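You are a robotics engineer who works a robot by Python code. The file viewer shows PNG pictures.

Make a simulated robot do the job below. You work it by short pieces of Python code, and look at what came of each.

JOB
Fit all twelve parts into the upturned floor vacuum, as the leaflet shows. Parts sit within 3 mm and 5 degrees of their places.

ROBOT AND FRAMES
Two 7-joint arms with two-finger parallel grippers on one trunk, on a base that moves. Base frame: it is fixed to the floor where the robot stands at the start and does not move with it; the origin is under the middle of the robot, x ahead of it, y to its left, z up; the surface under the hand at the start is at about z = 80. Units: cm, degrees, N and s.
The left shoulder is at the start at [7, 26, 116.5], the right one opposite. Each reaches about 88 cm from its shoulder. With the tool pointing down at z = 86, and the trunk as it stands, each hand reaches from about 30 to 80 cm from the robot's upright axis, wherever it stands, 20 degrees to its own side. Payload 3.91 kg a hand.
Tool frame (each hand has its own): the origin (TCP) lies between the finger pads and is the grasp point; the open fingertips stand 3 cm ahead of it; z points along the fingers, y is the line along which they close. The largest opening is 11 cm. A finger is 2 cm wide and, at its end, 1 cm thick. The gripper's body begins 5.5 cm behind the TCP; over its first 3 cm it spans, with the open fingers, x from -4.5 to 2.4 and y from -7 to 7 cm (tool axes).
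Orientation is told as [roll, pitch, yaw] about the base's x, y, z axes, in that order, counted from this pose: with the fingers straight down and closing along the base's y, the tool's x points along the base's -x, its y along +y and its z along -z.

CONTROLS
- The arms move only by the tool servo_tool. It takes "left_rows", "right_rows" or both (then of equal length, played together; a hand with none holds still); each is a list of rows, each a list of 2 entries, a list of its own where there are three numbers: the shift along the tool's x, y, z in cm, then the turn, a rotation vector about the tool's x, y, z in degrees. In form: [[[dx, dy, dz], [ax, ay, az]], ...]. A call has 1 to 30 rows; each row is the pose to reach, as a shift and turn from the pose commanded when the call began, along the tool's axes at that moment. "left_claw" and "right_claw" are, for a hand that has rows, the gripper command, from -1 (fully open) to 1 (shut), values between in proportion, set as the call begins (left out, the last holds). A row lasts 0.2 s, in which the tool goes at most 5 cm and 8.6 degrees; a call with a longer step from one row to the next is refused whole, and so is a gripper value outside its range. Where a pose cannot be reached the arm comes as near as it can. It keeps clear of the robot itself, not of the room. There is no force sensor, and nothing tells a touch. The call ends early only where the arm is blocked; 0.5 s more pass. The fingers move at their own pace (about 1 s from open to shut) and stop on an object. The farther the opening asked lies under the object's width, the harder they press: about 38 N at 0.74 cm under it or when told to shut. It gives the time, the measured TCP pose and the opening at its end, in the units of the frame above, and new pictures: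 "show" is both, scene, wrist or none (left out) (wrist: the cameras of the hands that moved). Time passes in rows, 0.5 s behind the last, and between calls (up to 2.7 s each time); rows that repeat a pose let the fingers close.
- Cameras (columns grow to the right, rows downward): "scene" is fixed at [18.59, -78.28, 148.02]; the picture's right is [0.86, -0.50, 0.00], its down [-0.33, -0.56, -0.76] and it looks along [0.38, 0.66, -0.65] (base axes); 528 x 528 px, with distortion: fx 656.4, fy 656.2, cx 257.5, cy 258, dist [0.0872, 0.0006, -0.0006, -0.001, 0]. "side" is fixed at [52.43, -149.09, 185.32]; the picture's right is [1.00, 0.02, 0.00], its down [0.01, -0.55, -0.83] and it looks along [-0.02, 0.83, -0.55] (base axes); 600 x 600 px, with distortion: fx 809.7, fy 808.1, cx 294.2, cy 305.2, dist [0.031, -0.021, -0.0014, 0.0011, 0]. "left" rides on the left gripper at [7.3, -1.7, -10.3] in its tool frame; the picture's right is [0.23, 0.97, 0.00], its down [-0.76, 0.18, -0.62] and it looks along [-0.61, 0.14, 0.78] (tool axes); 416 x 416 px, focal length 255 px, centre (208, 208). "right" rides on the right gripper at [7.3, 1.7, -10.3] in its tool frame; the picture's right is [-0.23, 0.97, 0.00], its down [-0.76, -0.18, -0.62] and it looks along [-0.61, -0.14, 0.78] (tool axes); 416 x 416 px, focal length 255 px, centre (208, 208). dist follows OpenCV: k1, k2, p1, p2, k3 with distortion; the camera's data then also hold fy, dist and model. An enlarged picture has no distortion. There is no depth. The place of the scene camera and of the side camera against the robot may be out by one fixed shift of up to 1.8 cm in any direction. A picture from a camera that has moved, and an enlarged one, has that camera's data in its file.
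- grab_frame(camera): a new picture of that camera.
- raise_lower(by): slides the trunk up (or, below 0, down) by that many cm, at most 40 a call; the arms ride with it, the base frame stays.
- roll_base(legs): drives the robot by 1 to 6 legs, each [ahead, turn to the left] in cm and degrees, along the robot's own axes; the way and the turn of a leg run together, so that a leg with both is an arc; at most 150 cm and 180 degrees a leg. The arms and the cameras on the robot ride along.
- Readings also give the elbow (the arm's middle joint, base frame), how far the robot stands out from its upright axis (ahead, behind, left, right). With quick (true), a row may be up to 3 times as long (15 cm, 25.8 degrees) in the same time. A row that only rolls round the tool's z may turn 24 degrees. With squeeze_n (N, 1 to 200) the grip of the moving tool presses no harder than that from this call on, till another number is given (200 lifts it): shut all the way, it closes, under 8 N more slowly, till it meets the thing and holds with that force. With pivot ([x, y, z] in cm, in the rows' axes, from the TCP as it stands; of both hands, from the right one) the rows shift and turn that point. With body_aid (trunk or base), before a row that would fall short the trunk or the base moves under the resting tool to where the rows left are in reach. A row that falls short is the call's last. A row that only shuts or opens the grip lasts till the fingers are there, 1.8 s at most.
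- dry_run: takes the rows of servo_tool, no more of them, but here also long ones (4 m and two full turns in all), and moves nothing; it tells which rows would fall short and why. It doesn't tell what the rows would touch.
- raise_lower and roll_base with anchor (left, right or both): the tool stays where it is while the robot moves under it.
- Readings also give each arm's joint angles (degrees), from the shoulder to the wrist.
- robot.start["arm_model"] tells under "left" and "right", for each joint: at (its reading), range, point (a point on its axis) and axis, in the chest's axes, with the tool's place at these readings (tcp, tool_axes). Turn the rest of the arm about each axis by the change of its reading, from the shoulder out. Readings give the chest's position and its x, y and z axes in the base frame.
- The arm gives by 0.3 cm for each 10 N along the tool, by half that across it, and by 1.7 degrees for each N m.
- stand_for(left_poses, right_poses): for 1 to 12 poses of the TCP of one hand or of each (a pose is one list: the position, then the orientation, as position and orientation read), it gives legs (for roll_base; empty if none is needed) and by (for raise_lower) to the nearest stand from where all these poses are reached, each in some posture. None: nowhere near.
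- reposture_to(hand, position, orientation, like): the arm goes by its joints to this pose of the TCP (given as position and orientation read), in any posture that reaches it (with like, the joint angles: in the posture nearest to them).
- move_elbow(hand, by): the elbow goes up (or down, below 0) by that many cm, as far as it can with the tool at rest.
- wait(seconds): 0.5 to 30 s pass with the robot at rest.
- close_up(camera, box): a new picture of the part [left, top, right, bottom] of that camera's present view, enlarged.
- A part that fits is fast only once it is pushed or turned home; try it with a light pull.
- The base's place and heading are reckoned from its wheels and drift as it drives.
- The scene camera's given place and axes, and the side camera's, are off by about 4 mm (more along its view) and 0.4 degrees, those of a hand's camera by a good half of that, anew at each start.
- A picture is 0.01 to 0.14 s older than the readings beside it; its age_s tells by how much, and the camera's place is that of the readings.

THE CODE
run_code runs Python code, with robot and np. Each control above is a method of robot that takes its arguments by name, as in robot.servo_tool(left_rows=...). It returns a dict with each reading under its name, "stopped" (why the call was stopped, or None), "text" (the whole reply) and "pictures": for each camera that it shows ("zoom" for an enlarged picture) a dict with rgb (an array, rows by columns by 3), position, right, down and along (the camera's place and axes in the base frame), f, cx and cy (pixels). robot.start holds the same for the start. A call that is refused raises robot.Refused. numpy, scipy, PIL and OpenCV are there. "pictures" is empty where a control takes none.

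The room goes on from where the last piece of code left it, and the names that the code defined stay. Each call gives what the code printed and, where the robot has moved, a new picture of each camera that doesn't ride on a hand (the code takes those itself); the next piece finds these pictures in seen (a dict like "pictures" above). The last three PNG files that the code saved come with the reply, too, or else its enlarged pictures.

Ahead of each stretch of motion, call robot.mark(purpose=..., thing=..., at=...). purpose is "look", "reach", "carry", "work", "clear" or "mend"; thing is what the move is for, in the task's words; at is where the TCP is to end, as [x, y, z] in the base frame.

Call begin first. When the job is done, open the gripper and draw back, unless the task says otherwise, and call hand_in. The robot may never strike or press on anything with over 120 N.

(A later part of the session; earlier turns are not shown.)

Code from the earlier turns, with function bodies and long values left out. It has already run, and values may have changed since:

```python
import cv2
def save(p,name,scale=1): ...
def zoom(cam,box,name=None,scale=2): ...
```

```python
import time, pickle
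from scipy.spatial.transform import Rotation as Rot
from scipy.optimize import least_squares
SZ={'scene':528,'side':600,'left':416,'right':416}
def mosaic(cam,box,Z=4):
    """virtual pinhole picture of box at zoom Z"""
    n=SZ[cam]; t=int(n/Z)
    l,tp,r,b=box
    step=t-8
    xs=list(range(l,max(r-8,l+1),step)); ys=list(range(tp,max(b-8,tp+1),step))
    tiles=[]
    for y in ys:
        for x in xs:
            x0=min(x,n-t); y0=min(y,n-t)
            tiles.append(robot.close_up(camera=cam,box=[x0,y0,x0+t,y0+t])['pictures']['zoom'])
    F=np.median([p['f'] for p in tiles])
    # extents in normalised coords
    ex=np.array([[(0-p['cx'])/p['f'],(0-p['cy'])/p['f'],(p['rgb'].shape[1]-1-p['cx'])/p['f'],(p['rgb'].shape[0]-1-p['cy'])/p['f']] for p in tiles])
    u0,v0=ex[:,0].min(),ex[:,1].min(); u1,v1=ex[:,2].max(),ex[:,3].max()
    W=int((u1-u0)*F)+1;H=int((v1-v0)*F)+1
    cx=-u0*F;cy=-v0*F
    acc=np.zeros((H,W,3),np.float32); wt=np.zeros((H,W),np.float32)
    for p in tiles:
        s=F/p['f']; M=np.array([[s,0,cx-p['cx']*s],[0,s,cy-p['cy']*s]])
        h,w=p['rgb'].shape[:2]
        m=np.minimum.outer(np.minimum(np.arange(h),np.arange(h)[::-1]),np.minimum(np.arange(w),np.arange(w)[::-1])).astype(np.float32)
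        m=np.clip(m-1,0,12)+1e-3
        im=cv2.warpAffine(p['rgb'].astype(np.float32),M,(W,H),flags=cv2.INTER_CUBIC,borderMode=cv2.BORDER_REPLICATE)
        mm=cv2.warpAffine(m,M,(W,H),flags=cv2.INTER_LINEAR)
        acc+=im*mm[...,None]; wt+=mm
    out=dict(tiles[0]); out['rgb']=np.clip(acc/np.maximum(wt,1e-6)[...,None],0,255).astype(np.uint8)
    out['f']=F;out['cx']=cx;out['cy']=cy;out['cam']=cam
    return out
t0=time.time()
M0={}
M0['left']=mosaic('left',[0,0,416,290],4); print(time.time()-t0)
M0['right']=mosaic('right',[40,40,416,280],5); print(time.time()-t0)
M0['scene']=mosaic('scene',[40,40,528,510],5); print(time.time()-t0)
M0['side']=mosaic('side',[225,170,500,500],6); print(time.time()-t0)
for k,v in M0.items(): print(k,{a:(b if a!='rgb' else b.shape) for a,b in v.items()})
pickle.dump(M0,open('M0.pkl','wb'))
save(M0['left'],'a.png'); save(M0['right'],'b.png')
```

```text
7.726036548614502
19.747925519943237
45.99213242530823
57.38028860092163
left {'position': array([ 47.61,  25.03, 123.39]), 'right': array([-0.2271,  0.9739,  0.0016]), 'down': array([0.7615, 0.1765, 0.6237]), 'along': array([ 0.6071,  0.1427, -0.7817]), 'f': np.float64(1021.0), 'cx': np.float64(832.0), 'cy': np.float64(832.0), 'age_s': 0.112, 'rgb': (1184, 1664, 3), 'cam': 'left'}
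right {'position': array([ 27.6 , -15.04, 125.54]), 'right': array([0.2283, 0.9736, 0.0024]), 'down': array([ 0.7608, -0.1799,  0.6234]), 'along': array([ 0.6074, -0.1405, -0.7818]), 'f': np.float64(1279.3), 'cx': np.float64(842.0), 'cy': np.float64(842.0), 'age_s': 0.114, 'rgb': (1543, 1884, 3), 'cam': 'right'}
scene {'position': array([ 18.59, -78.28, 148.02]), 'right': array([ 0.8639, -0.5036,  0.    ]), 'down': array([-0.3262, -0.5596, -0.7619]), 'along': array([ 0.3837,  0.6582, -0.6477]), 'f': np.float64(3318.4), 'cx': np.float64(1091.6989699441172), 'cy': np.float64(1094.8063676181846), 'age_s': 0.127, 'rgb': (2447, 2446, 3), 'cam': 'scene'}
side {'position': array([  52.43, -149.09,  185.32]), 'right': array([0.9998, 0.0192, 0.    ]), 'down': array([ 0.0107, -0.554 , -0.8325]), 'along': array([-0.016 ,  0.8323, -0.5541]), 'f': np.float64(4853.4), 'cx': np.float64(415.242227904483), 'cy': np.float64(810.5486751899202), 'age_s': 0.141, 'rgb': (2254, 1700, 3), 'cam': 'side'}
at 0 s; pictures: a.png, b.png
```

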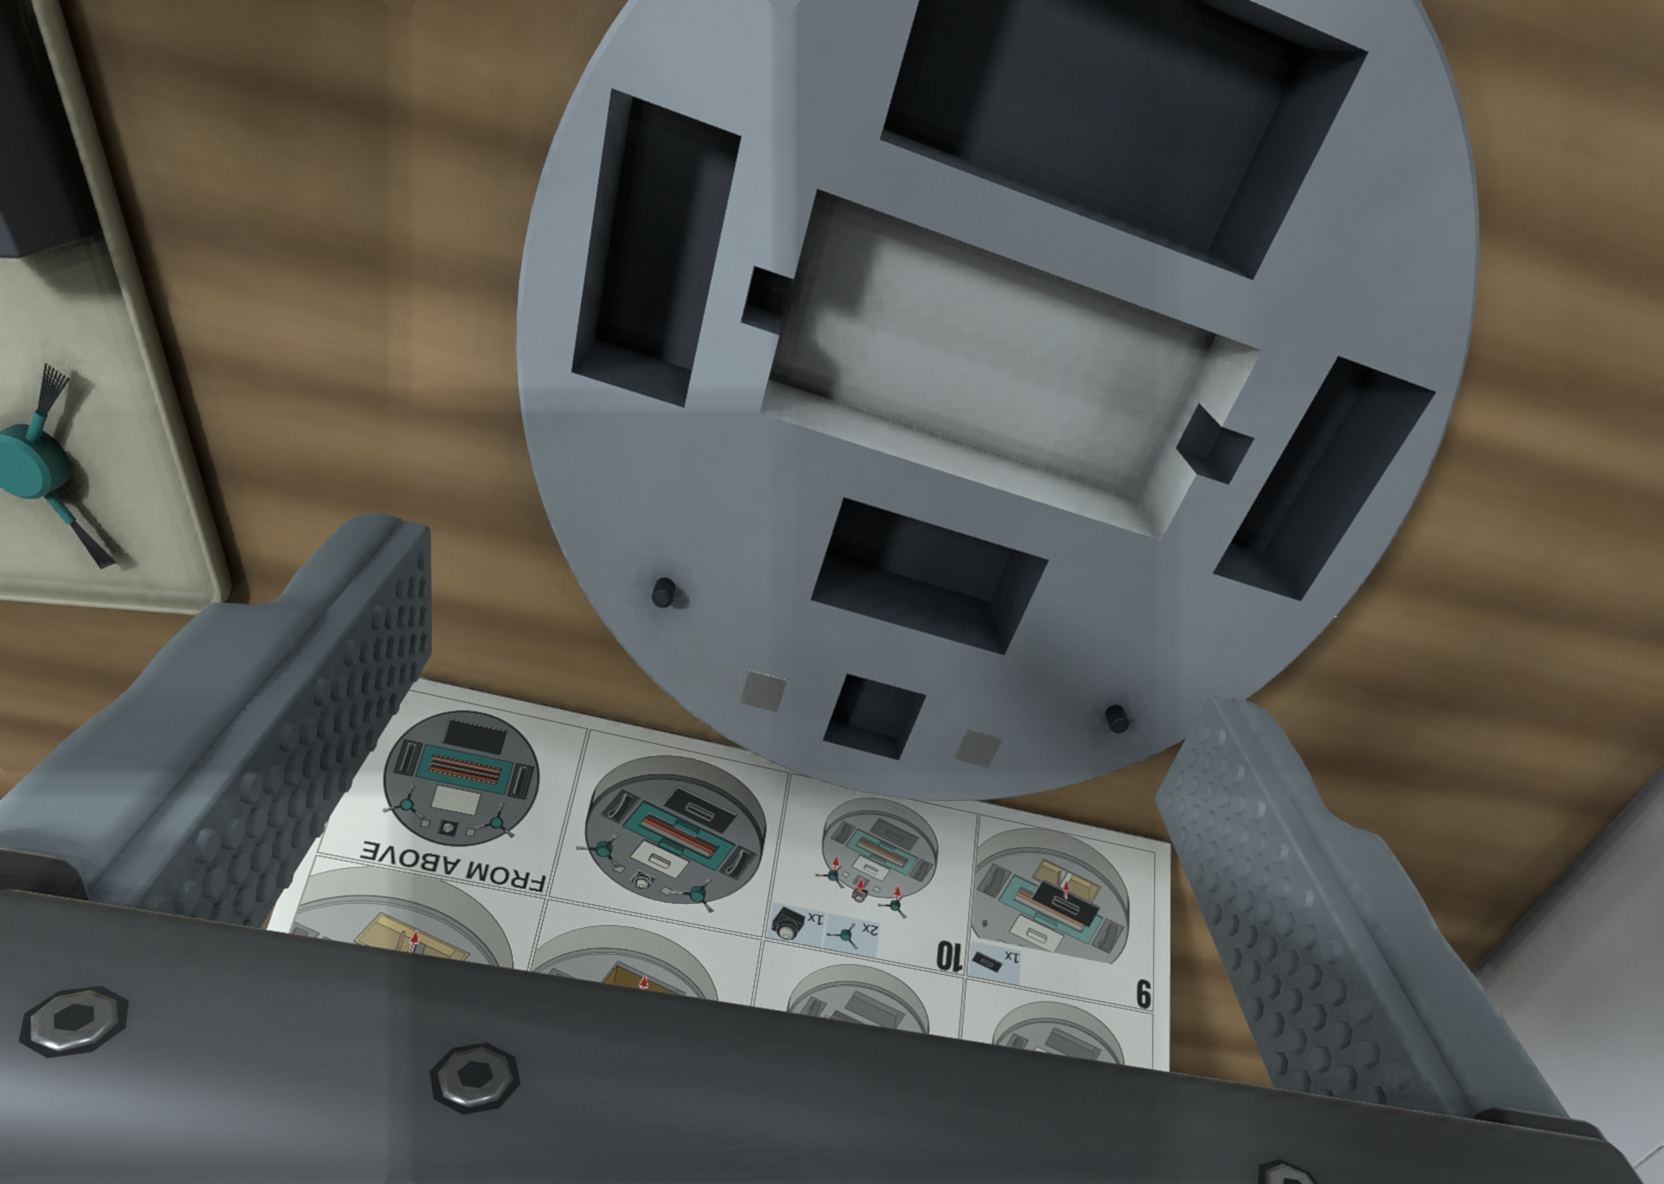

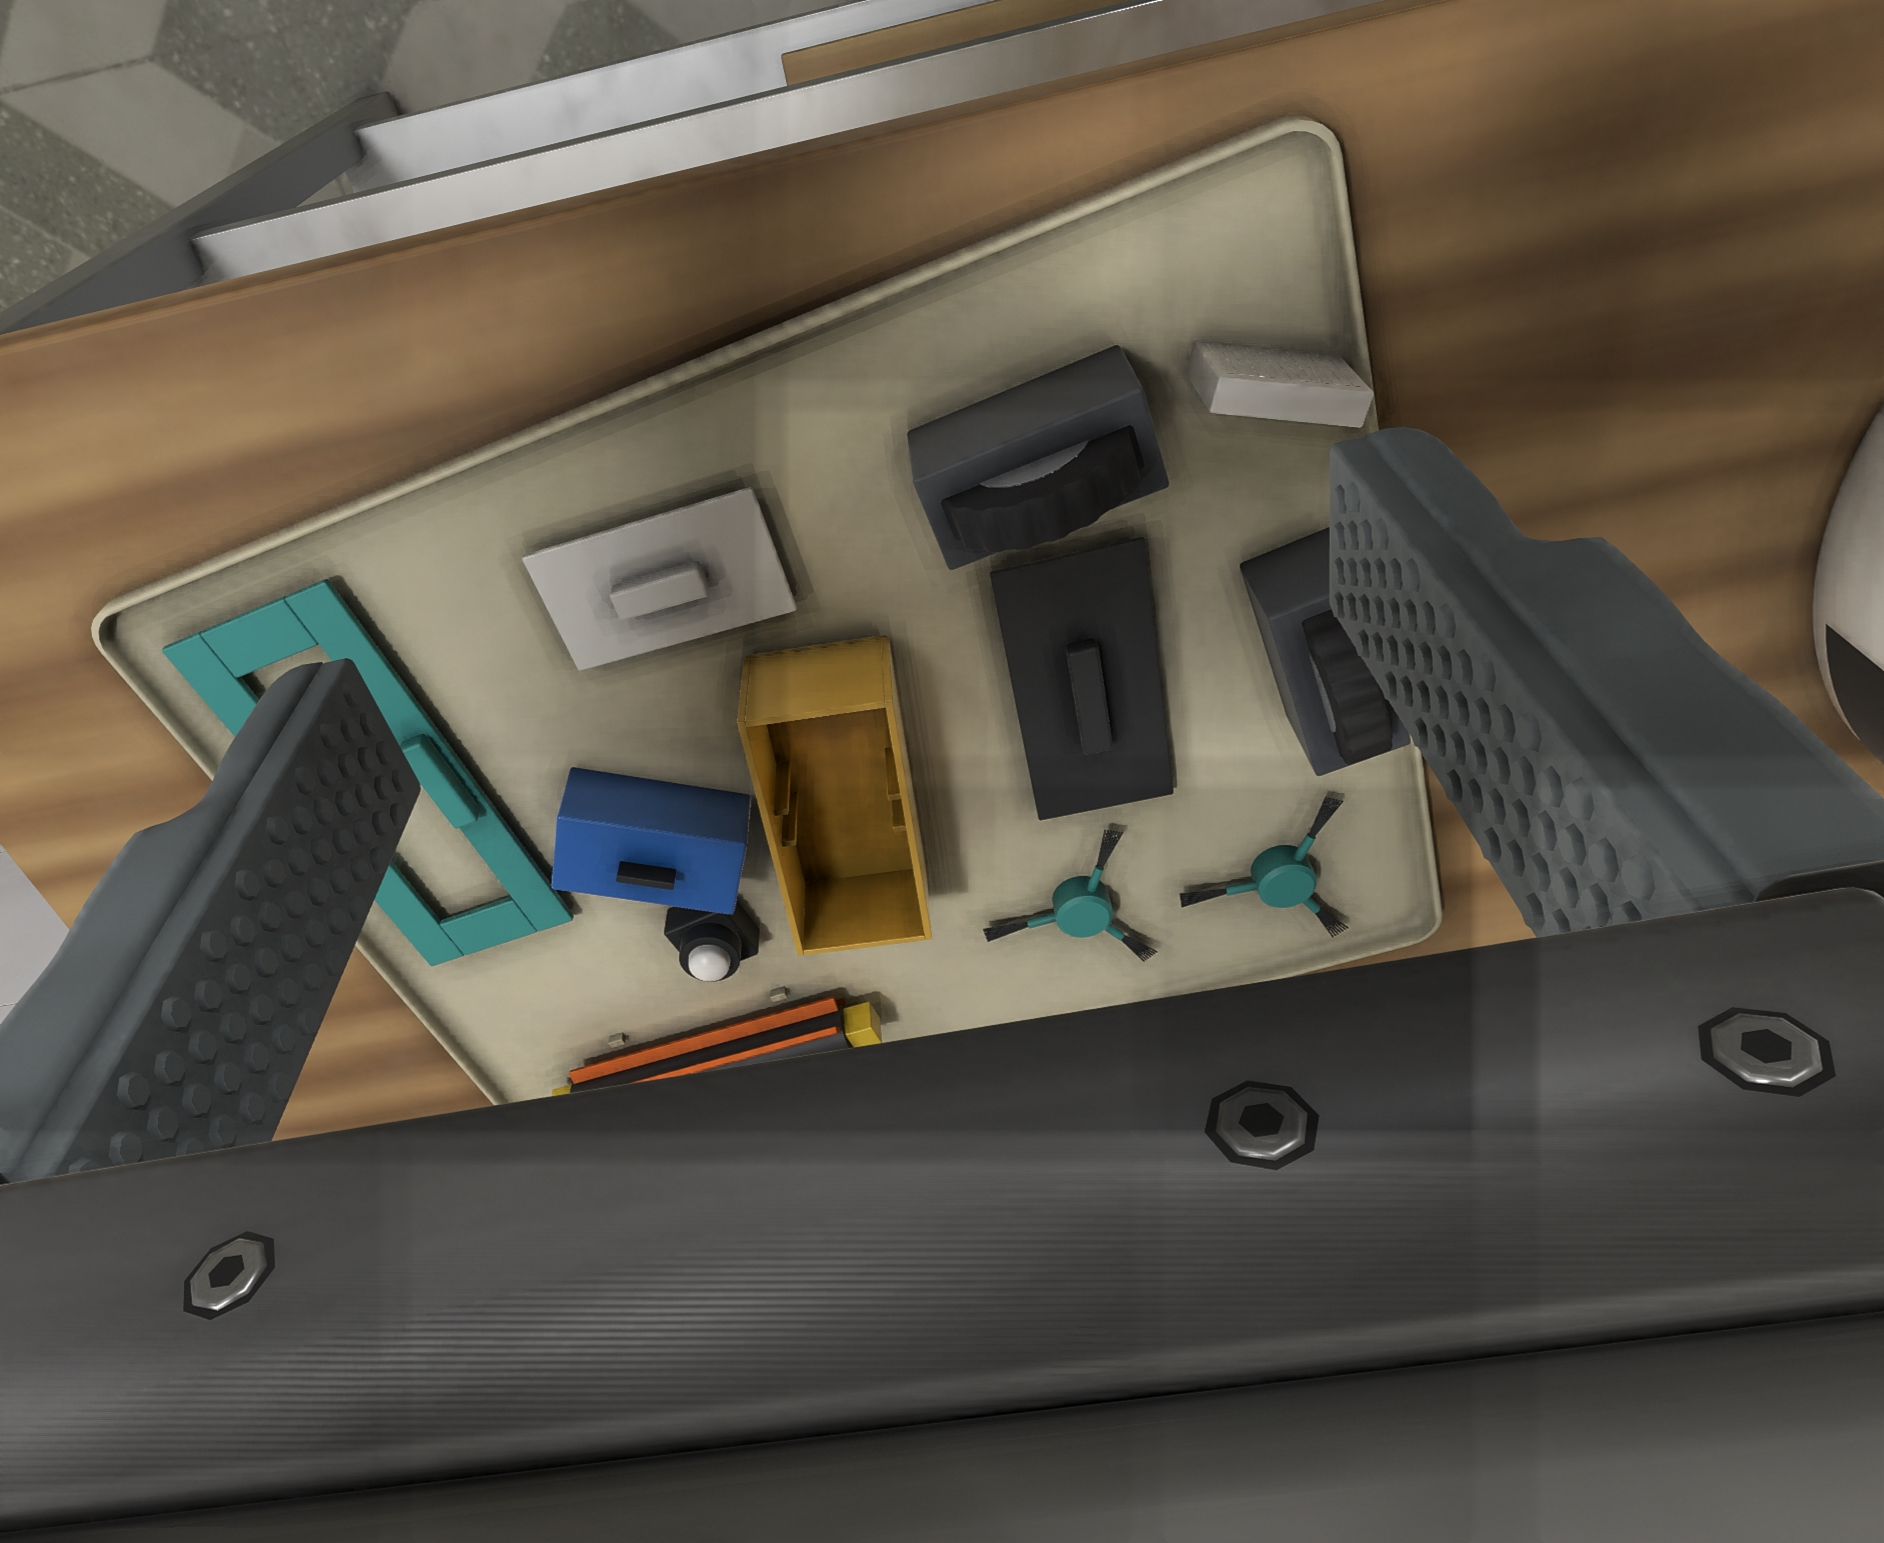

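```python
def crop(p,box,name=None,scale=1,gamma=1):
    l,t,r,b=box
    im=p['rgb'][t:b,l:r]
    if gamma!=1: im=(255*(im/255.)**gamma).astype(np.uint8)
    if name: save(im,name,scale)
    return im
crop(M0['scene'],[0,100,1100,800],'a.png',1,0.7)
crop(M0['scene'],[400,700,2446,2300],'b.png',1,0.7)
crop(M0['side'],[0,100,1700,2000],'c.png',1,0.7)
```

```text
at 0 s; pictures: a.png, c.png
```

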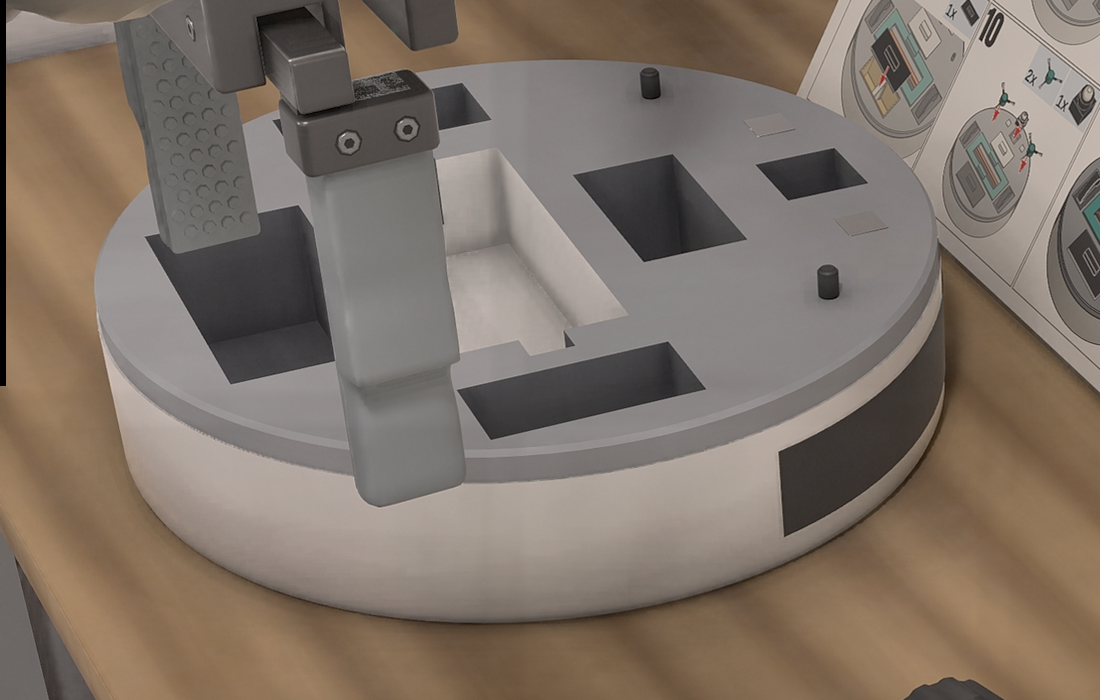

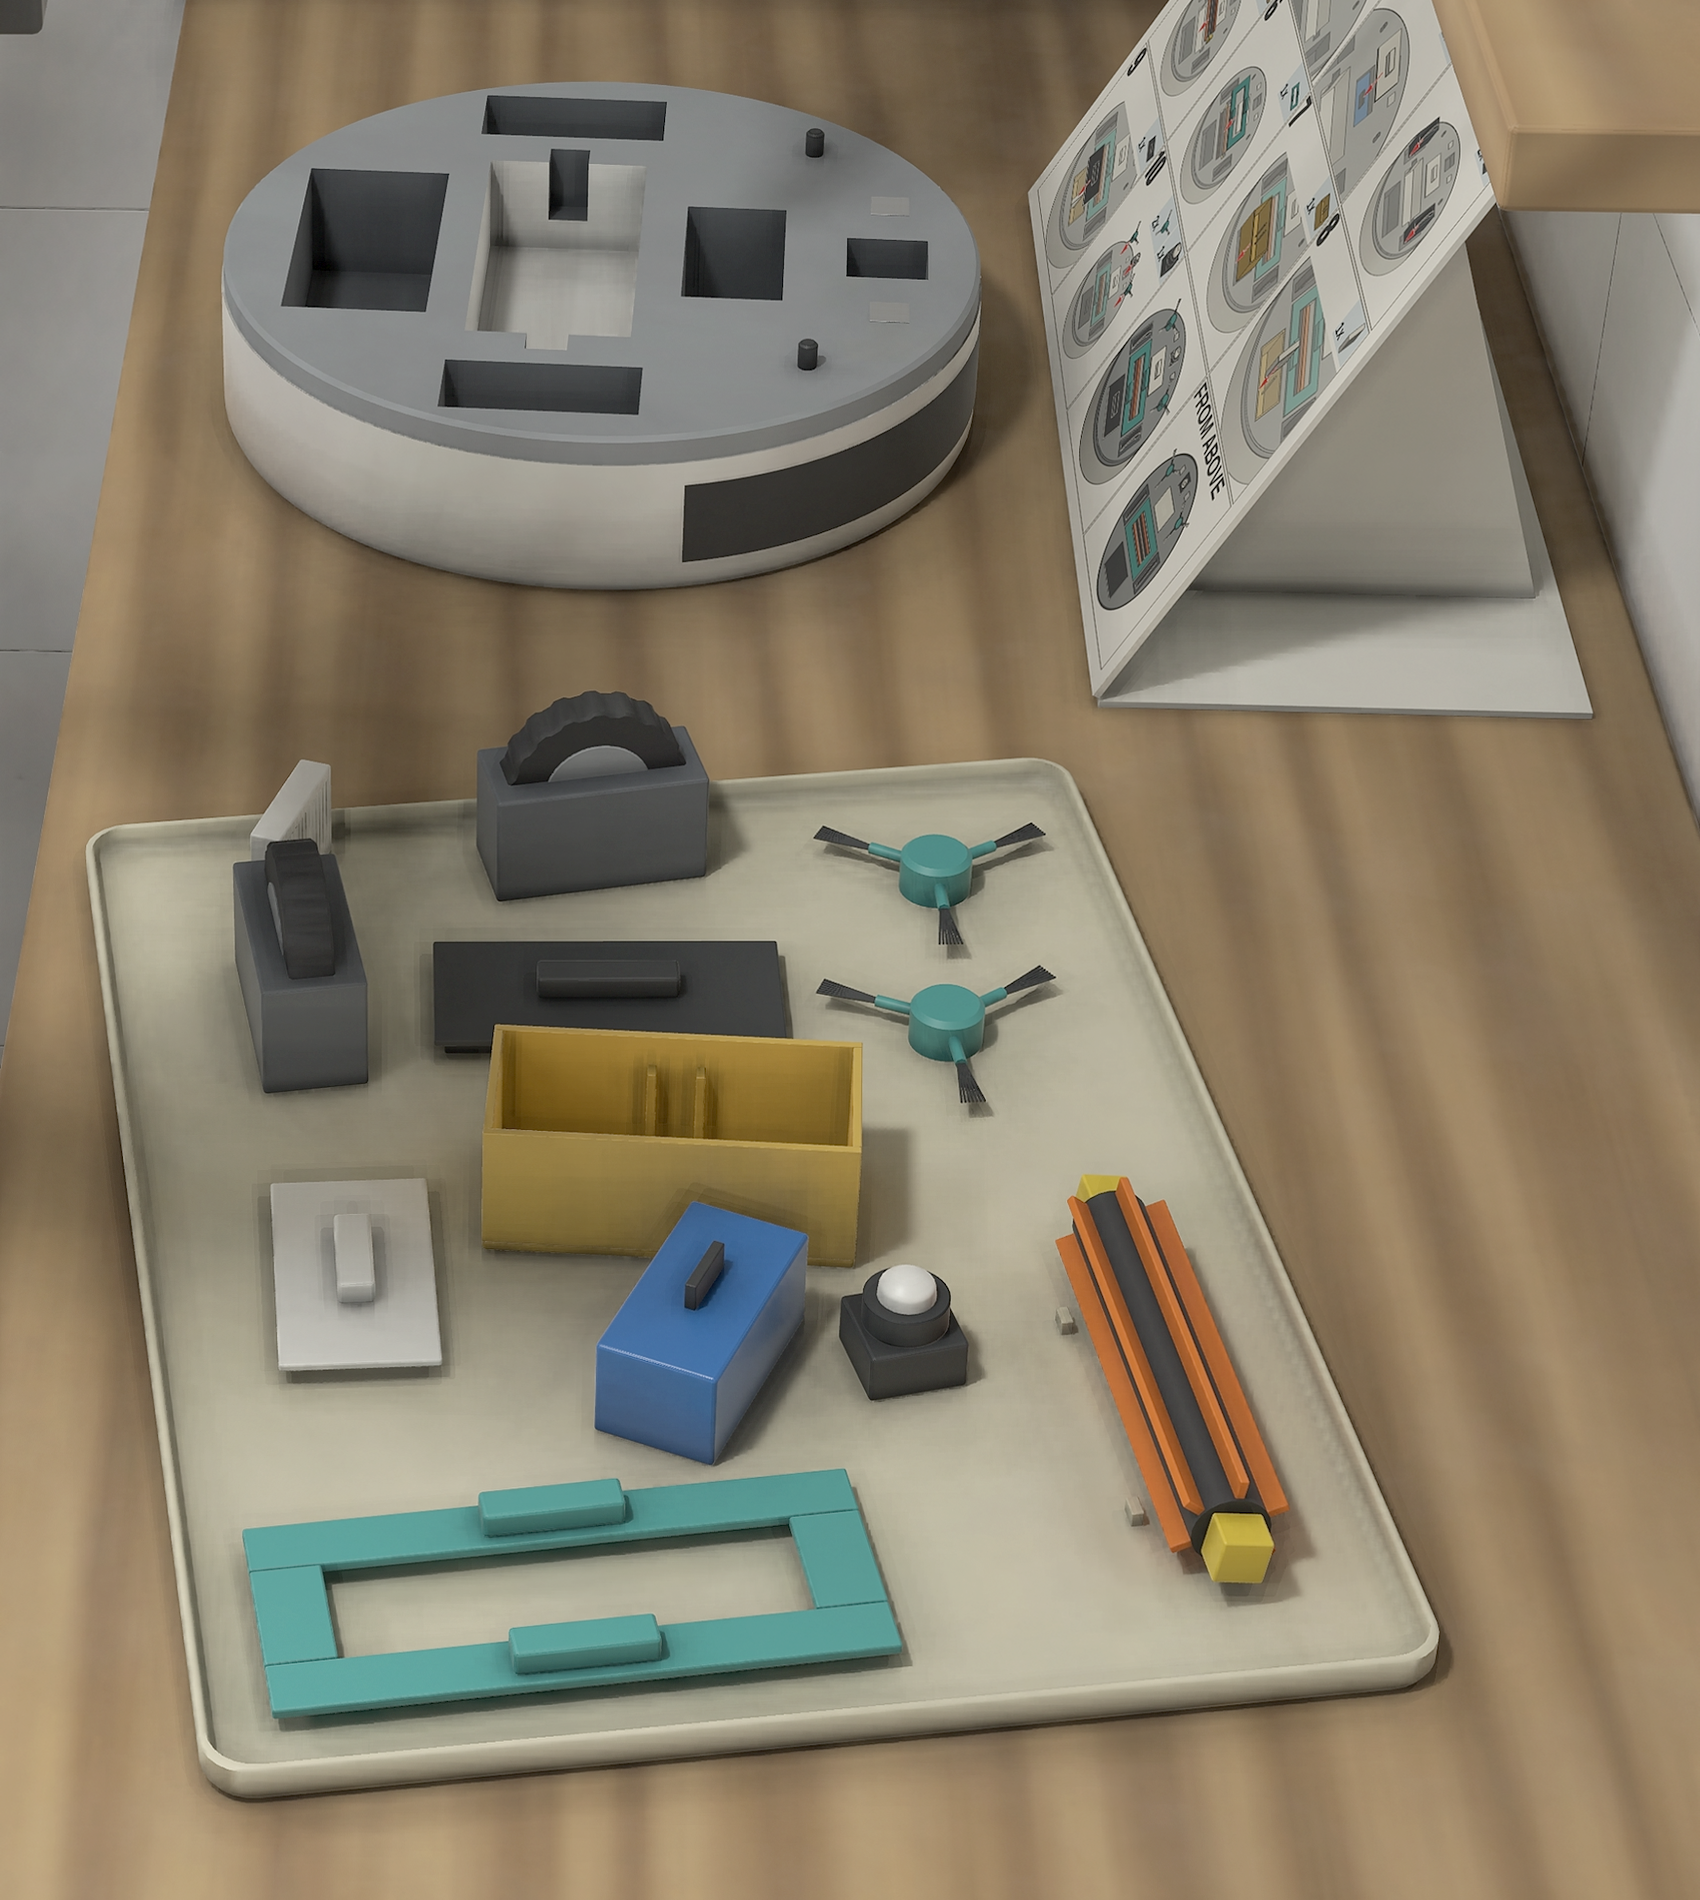

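```python
crop(M0['scene'],[550,700,2400,2250],'b.png',1,0.7)
```

```text
at 0 s; pictures: b.png
```

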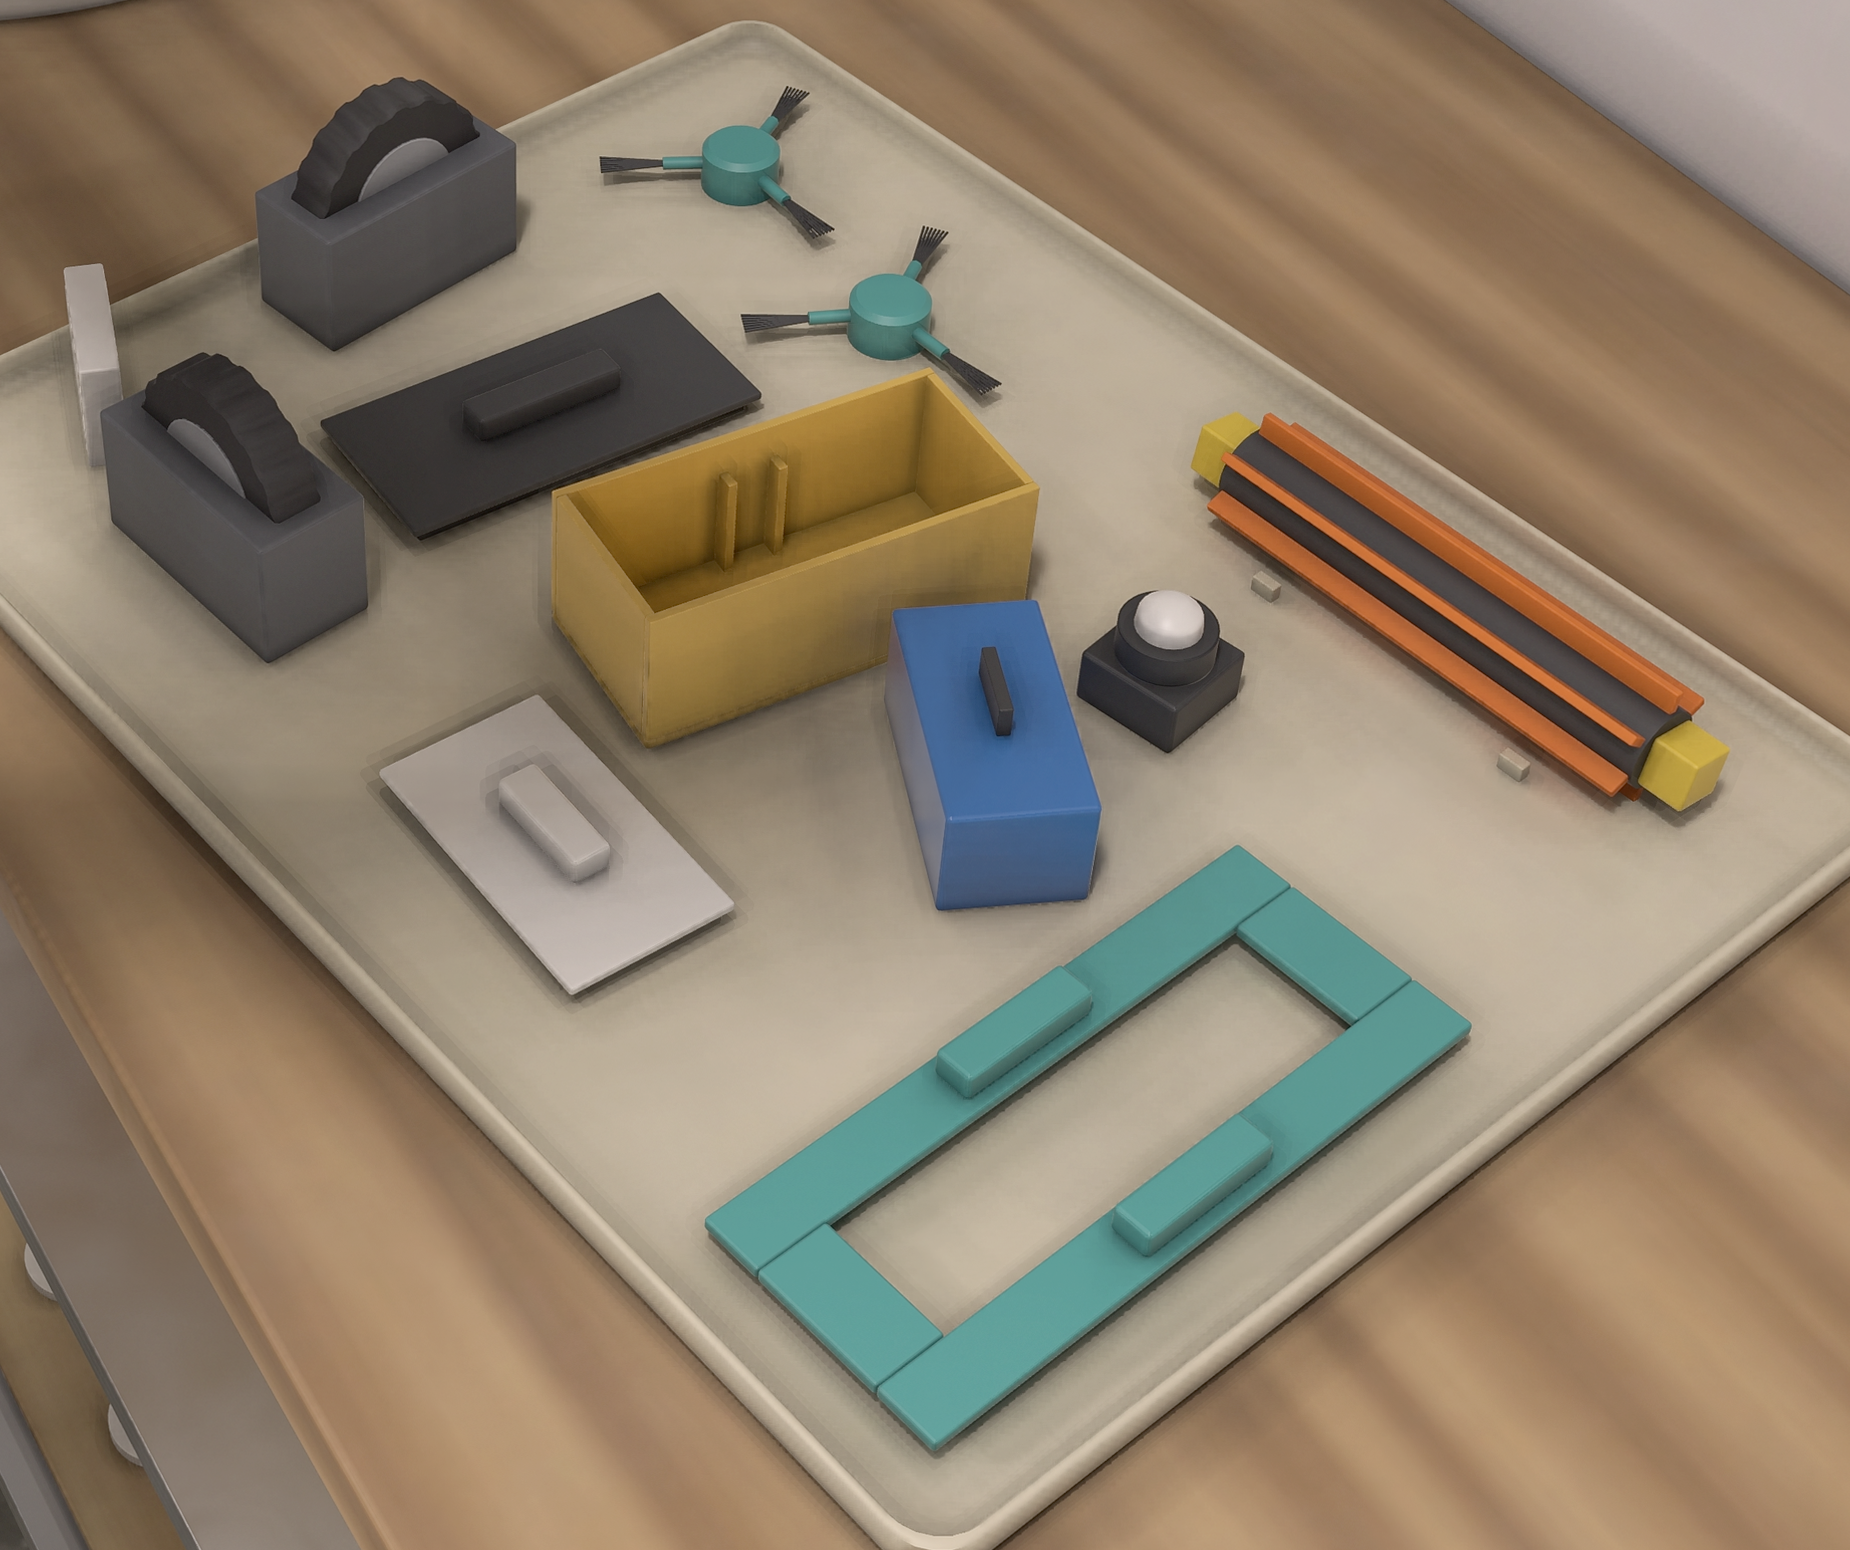

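```python
src='''
import numpy as np, cv2
from scipy.spatial.transform import Rotation as Rot
from scipy.optimize import least_squares
R0=np.diag([-1.,1,-1])
def Rtool(o): return Rot.from_euler('xyz',o,degrees=True).as_matrix()@R0
def ori(R): return Rot.from_matrix(R@R0.T).as_euler('xyz',degrees=True)
def Rz(a):
    a=np.radians(a);c,s=np.cos(a),np.sin(a);return np.array([[c,-s,0],[s,c,0],[0,0,1.]])
def rv(v): return Rot.from_rotvec(np.radians(v)).as_matrix()
def camR(p):
    R=np.array([p['right'],p['down'],p['along']]).T
    u,s,vt=np.linalg.svd(R);return u@vt
'''
exec(src)
obs=[]
def add(view,off,obj,lst):
    for k,uv in lst.items(): obs.append((view,obj,k,np.array(uv,float)+np.array(off)))
S=(0,100)
add('side',S,'pWL',{'-+t':(487,96),'++t':(667,102),'+-t':(664,140),'--t':(482,134)})
add('side',S,'pWR',{'-+t':(446,361),'++t':(642,368),'+-t':(640,414),'--t':(438,406)})
add('side',S,'pBin',{'-+t':(312,169),'++t':(449,173),'+-t':(427,311),'--t':(281,306)})
add('side',S,'pRol',{'-+t':(491,161),'++t':(646,166),'+-t':(632,337),'--t':(465,331)})
add('side',S,'pBat',{'-+t':(688,207),'++t':(786,210),'+-t':(783,300),'--t':(682,296)})
add('side',S,'pCas',{'-+t':(847,239),'++t':(927,241),'+-t':(928,279),'--t':(847,277)})
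add('side',S,'pSlot',{'-+t':(551,149),'++t':(590,150),'+-t':(567,350),'--t':(525,348)})
add('scene',S,'pWR',{'-+t':(457,390),'++t':(668,341),'+-t':(706,388),'--t':(491,439)})
add('scene',S,'pWL',{'++t':(463,83),'+-t':(491,120)})
add('scene',S,'pBin',{'-+t':(145,236),'++t':(301,206),'--t':(230,384)})
add('scene',S,'pRol',{'++t':(498,148),'+-t':(627,316)})
add('scene',S,'pBat',{'-+t':(573,175),'++t':(673,154),'+-t':(747,239),'--t':(643,262)})
add('scene',S,'pCas',{'-+t':(756,165),'++t':(835,148),'+-t':(868,183),'--t':(787,200)})
Z=(0,0)
add('left',Z,'pWR',{'--t':(612,89),'-+t':(741,136),'++t':(685,408),'+-t':(571,372)})
add('left',Z,'pWL',{'--t':(1339,356),'-+t':(1436,392),'++t':(1301,601),'+-t':(1213,573)})
add('left',Z,'pBin',{'-+t':(1368,52),'++t':(1253,279),'+-t':(880,139)})
add('left',Z,'pRol',{'--t':(818,189),'-+t':(1260,350),'++t':(1160,540),'+-t':(760,412)})
add('left',Z,'pBat',{'--t':(844,498),'-+t':(1049,560),'++t':(1005,655),'+-t':(811,599)})
add('left',Z,'pCas',{'--t':(847,674),'-+t':(926,695),'++t':(899,759),'+-t':(823,740)})
add('left',Z,'pSlot',{'--t':(754,266),'+-t':(741,321),'-+t':(1254,438),'++t':(1230,484)})
add('side',S,'wA',{'-+t':(233,864),'++t':(337,855),'+-t':(366,982),'--t':(261,992),'--b':(264,1092),'+-b':(368,1082)})
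add('side',S,'wB',{'-+t':(477,750),'++t':(686,727),'+-t':(709,778),'--t':(495,803),'--b':(498,900),'+-b':(706,875)})
add('side',S,'fil',{'-+t':(303,760),'++t':(331,765),'--t':(251,834)})
add('side',S,'lid',{'-+t':(434,942),'++t':(777,941),'--t':(434,1044)})
add('side',S,'bin',{'-+t':(495,1024),'++t':(863,1043),'+-t':(861,1151),'--t':(483,1131),'--b':(483,1247),'+-b':(855,1267)})
add('side',S,'cov',{'-+t':(271,1184),'++t':(426,1178),'+-t':(441,1360),'--t':(279,1366)})
add('side',S,'bat',{'-+t':(694,1201),'++t':(808,1235),'+-t':(715,1381),'--t':(597,1346),'--b':(595,1428),'+-b':(714,1465)})
add('side',S,'cas',{'-+t':(840,1298),'+-t':(967,1343),'--t':(870,1356),'--b':(871,1400),'+-b':(966,1384)})
add('side',S,'gua',{'-+t':(243,1530),'++t':(846,1468),'+-t':(902,1644),'--t':(273,1712)})
add('side',S,'sA',{'00t':(936,853)});add('side',S,'sB',{'00t':(947,1004)})
C=(550,700)
add('scene',C,'wA',{'-+t':(101,410),'--t':(263,548),'+-t':(363,496),'-+b':(111,521),'--b':(268,662),'+-b':(367,606)})
add('scene',C,'wB',{'-+t':(257,192),'--t':(330,239),'+-t':(516,142),'-+b':(262,298),'--b':(334,350),'+-b':(516,248)})
add('scene',C,'fil',{'-+t':(64,267),'++t':(102,264),'+-t':(118,370),'--t':(80,374),'--b':(91,466)})
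add('scene',C,'lid',{'-+t':(321,423),'++t':(659,293),'+-t':(761,396),'--t':(418,532)})
add('scene',C,'bin',{'-+t':(552,492),'++t':(931,368),'+-t':(1039,487),'--t':(649,620),'-+b':(553,619),'--b':(649,748)})
add('scene',C,'cov',{'-+t':(380,773),'++t':(538,695),'+-t':(734,905),'--t':(571,990)})
add('scene',C,'bat',{'-+t':(893,609),'++t':(1036,600),'+-t':(1101,806),'--t':(947,819),'--b':(937,910),'+-b':(1088,898)})
add('scene',C,'cas',{'-+t':(1082,657),'--t':(1170,711),'+-t':(1244,655),'-+b':(1078,695),'--b':(1168,753),'+-b':(1240,695)})
add('scene',C,'gua',{'-+t':(705,1222),'++t':(1238,845),'+-t':(1472,1024),'--t':(935,1443)})
add('scene',C,'sA',{'00t':(741,148)});add('scene',C,'sB',{'00t':(891,298)})
add('right',Z,'wA',{'--b':(908,435),'-+b':(1119,345),'--t':(915,482),'-+t':(1141,390),'++t':(1168,485),'+-t':(950,570)})
add('right',Z,'wB',{'--b':(1241,564),'+-t':(1319,776)})
add('right',Z,'fil',{'--t':(1217,375),'-+t':(1372,389),'++t':(1362,427),'+-t':(1209,412),'--b':(1196,341)})
add('right',Z,'lid',{'--t':(991,573),'-+t':(1143,537),'++t':(1174,793),'+-t':(1039,820)})
add('right',Z,'bin',{'--t':(738,722),'-+t':(891,702),'++t':(931,938),'+-t':(800,954),'--b':(747,656),'-+b':(889,635)})
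add('right',Z,'cov',{'--t':(523,558),'-+t':(751,488),'++t':(796,608),'+-t':(580,670)})
add('right',Z,'bat',{'--t':(559,815),'-+t':(746,842),'++t':(735,914),'+-t':(552,888),'--b':(572,767),'-+b':(751,795)})
add('right',Z,'gua',{'--t':(163,650),'-+t':(327,579),'++t':(571,919),'+-t':(432,966)})
add('right',Z,'sA',{'00t':(1285,881)});add('right',Z,'sB',{'00t':(1083,916)})

P={'zt':80.3,'vx':58,'vy':20,'vz':87,'vyaw':0}
PRI={}
for k in ['pWL','pWR','pBin','pRol','pBat','pCas','pSlot']:
    P[k+'.x']=0;P[k+'.y']=0;P[k+'.a']=5;P[k+'.b']=5
PRI['pRol.x']=(0,1e-3);PRI['pRol.y']=(0,1e-3)
for k in ['wA','wB','fil','lid','bin','cov','bat','cas','gua','sA','sB']:
    P[k+'.x']=55;P[k+'.y']=-25;P[k+'.yaw']=0;P[k+'.a']=5;P[k+'.b']=5;P[k+'.h']=2
    PRI[k+'.yaw']=(0,100);PRI[k+'.a']=(5,100);PRI[k+'.b']=(5,100)
for c in ['scene','side','left','right']:
    for i in range(3):
        P[f'{c}.t{i}']=0;P[f'{c}.r{i}']=0
        PRI[f'{c}.t{i}']=(0,(0.3 if i<2 else 0.6) if c[0]=='s' else 0.15);PRI[f'{c}.r{i}']=(0,0.3 if c[0]=='s' else 0.18)
for i in range(3): P[f'sh{i}']=0;PRI[f'sh{i}']=(0,1.0)
def campose(p,P):
    c=p['cam'];R=camR(p)
    t=np.array(p['position'])+R@np.array([P[f'{c}.t{i}'] for i in range(3)])
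    if c[0]=='s': t=t+np.array([P[f'sh{i}'] for i in range(3)])
    return R@rv([P[f'{c}.r{i}'] for i in range(3)]),t
def projRt(p,R,t,X):
    q=(np.atleast_2d(X)-t)@R
    return np.c_[q[:,0]/q[:,2]*p['f']+p['cx'],q[:,1]/q[:,2]*p['f']+p['cy']]
sg={'-':-1,'+':1,'0':0}
def corner(P,o,k):
    l=np.array([sg[k[0]]*P[o+'.a']/2,sg[k[1]]*P[o+'.b']/2,0])
    if o[0]=='p':
        return np.array([P['vx'],P['vy'],P['vz']])+Rz(P['vyaw'])@(l+[P[o+'.x'],P[o+'.y'],0])
    return np.array([P[o+'.x'],P[o+'.y'],P['zt']+(P[o+'.h'] if k[2]=='t' else 0)])+Rz(P[o+'.yaw'])@l
keys=list(P)
def res(x):
    Q=dict(zip(keys,x));cp={v:campose(M0[v],Q) for v in M0}
    r=[(projRt(M0[v],*cp[v],corner(Q,o,k))[0]-uv)/1.0 for v,o,k,uv in obs]
    return np.r_[np.concatenate(r),[(Q[k]-m)/s for k,(m,s) in PRI.items()]]
s=least_squares(res,[P[k] for k in keys],x_scale='jac')
P=dict(zip(keys,s.x));cov=np.linalg.inv(s.jac.T@s.jac);sd=dict(zip(keys,np.sqrt(np.diag(cov))))
r=res(s.x)[:2*len(obs)].reshape(-1,2);print('rms',r.std())
for o,e in zip(obs,r):
    if np.hypot(*e)>2.5: print(o[:3],e.round(1))
last=None
for k in keys:
    g=k.split('.')[0]
    if g!=last: print();last=g
    print(f'{k}={P[k]:.2f}({sd[k]:.2f})',end=' ')
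```

```text
rms 0.9729917262049219
('side', 'wA', '++t') [-3.2 -2. ]
('side', 'wB', '--t') [ 3.6 -0.4]
('side', 'cas', '--t') [0.9 3.8]
('side', 'cas', '--b') [-2.7 -1.1]
('scene', 'wA', '--t') [-2.4  2.7]
('scene', 'wB', '--t') [-2.3  2.9]
('scene', 'lid', '--t') [-2.   1.6]
('scene', 'bin', '--b') [-2.7 -0.1]
('scene', 'bat', '+-t') [0.8 2.5]
('scene', 'cas', '-+t') [ 1.5 -2.5]
('scene', 'cas', '--t') [2.9 0.9]
('scene', 'cas', '--b') [-2.4  0.6]
('scene', 'cas', '+-b') [-3.2  0.1]
('right', 'fil', '-+t') [1.9 2.5]
('right', 'gua', '-+t') [-1.5  2.7]
('right', 'sA', '00t') [1.8 3.6]

zt=80.62(0.21) 
vx=55.50(0.15) 
vy=32.97(0.18) 
vz=87.23(0.19) 
vyaw=-4.01(0.11) 
pWL.x=0.00(0.02) pWL.y=12.05(0.06) pWL.a=7.97(0.04) pWL.b=3.78(0.04) 
pWR.x=0.01(0.02) pWR.y=-11.99(0.05) pWR.a=7.97(0.04) pWR.b=3.80(0.03) 
pBin.x=-8.10(0.04) pBin.y=0.03(0.02) pBin.a=5.99(0.03) pBin.b=12.41(0.06) 
pRol.x=-0.00(0.00) pRol.y=-0.00(0.00) pRol.a=6.76(0.04) pRol.b=15.18(0.07) 
pBat.x=7.40(0.03) pBat.y=0.03(0.02) pBat.a=4.16(0.03) pBat.b=8.00(0.05) 
pCas.x=13.79(0.06) pCas.y=0.00(0.03) pCas.a=3.36(0.03) pCas.b=3.37(0.04) 
pSlot.x=-0.00(0.02) pSlot.y=0.03(0.02) pSlot.a=1.67(0.03) pSlot.b=17.84(0.08) 
wA.x=46.07(0.13) wA.y=-12.32(0.14) wA.yaw=9.89(0.15) wA.a=3.54(0.02) wA.b=7.74(0.04) wA.h=4.27(0.03) 
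wB.x=56.40(0.14) wB.y=-2.46(0.14) wB.yaw=12.37(0.20) wB.a=7.78(0.04) wB.b=3.48(0.03) wB.h=4.27(0.03) 
fil.x=45.47(0.12) fil.y=-3.97(0.13) fil.yaw=-18.85(0.22) fil.a=1.15(0.02) fil.b=5.16(0.03) fil.h=3.60(0.03) 
lid.x=56.85(0.15) lid.y=-11.44(0.14) lid.yaw=1.10(0.15) lid.a=12.19(0.06) lid.b=5.84(0.04) lid.h=0.68(0.03) 
bin.x=58.75(0.15) bin.y=-22.18(0.16) bin.yaw=-3.91(0.13) bin.a=12.20(0.05) bin.b=5.75(0.03) bin.h=4.84(0.03) 
cov.x=48.28(0.14) cov.y=-26.75(0.17) cov.yaw=3.91(0.15) cov.a=5.13(0.03) cov.b=9.11(0.04) cov.h=0.74(0.02) 
bat.x=59.43(0.16) bat.y=-30.70(0.19) bat.yaw=-24.41(0.15) bat.a=3.99(0.02) bat.b=7.77(0.04) bat.h=3.43(0.02) 
cas.x=65.87(0.18) cas.y=-30.07(0.19) cas.yaw=14.07(0.33) cas.a=3.23(0.03) cas.b=3.08(0.03) cas.h=1.63(0.02) 
gua.x=55.04(0.16) gua.y=-41.41(0.22) gua.yaw=9.14(0.11) gua.a=18.71(0.08) gua.b=7.70(0.04) gua.h=0.83(0.03) 
sA.x=68.83(0.18) sA.y=-3.88(0.15) sA.yaw=-0.00(100.00) sA.a=5.00(100.00) sA.b=5.00(100.00) sA.h=1.34(0.05) 
sB.x=68.54(0.18) sB.y=-13.05(0.16) sB.yaw=0.00(100.00) sB.a=5.00(100.00) sB.b=5.00(100.00) sB.h=1.42(0.05) 
scene.t0=-0.09(0.24) scene.r0=0.27(0.05) scene.t1=-0.02(0.22) scene.r1=-0.02(0.09) scene.t2=-0.31(0.37) scene.r2=-0.12(0.07) 
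side.t0=0.07(0.24) side.r0=0.23(0.05) side.t1=0.15(0.22) side.r1=0.21(0.09) side.t2=0.53(0.46) side.r2=0.26(0.07) 
left.t0=0.05(0.13) left.r0=0.06(0.13) left.t1=-0.06(0.12) left.r1=0.08(0.14) left.t2=0.13(0.12) left.r2=-0.07(0.11) 
right.t0=-0.06(0.13) right.r0=-0.09(0.09) right.t1=0.10(0.12) right.r1=0.16(0.10) right.t2=-0.13(0.11) right.r2=0.19(0.09) 
sh0=-0.37(0.32) 
sh1=0.39(0.50) 
sh2=-1.49(0.34)
at 0 s; pictures: none, as the robot has not moved
```

```python
crop(M0['left'],[540,0,1480,780],'a.png',2,0.45)
a=crop(M0['side'],[1130,1540,1330,1720]); b=crop(M0['side'],[1030,1250,1230,1430])
c=crop(M0['scene'],[2110,1360,2310,1540]); d=crop(M0['scene'],[1710,1090,1910,1270])
save(np.vstack([np.hstack([a,b]),np.hstack([c,d])]),'b.png',4)
a=crop(M0['side'],[250,1400,470,1500],gamma=.7); b=crop(M0['side'],[420,1100,640,1200],gamma=.45)
c=crop(M0['side'],[230,1740,450,1840],gamma=.7); d=crop(M0['scene'],[1130,1050,1350,1150],gamma=.45)
e=crop(M0['scene'],[1340,1890,1560,1990],gamma=.6); f=crop(M0['scene'],[1730,1590,1950,1690],gamma=.6)
save(np.vstack([np.hstack([a,b]),np.hstack([c,d]),np.hstack([e,f])]),'c.png',4)
```

```text
at 0 s; pictures: a.png, b.png, c.png
```

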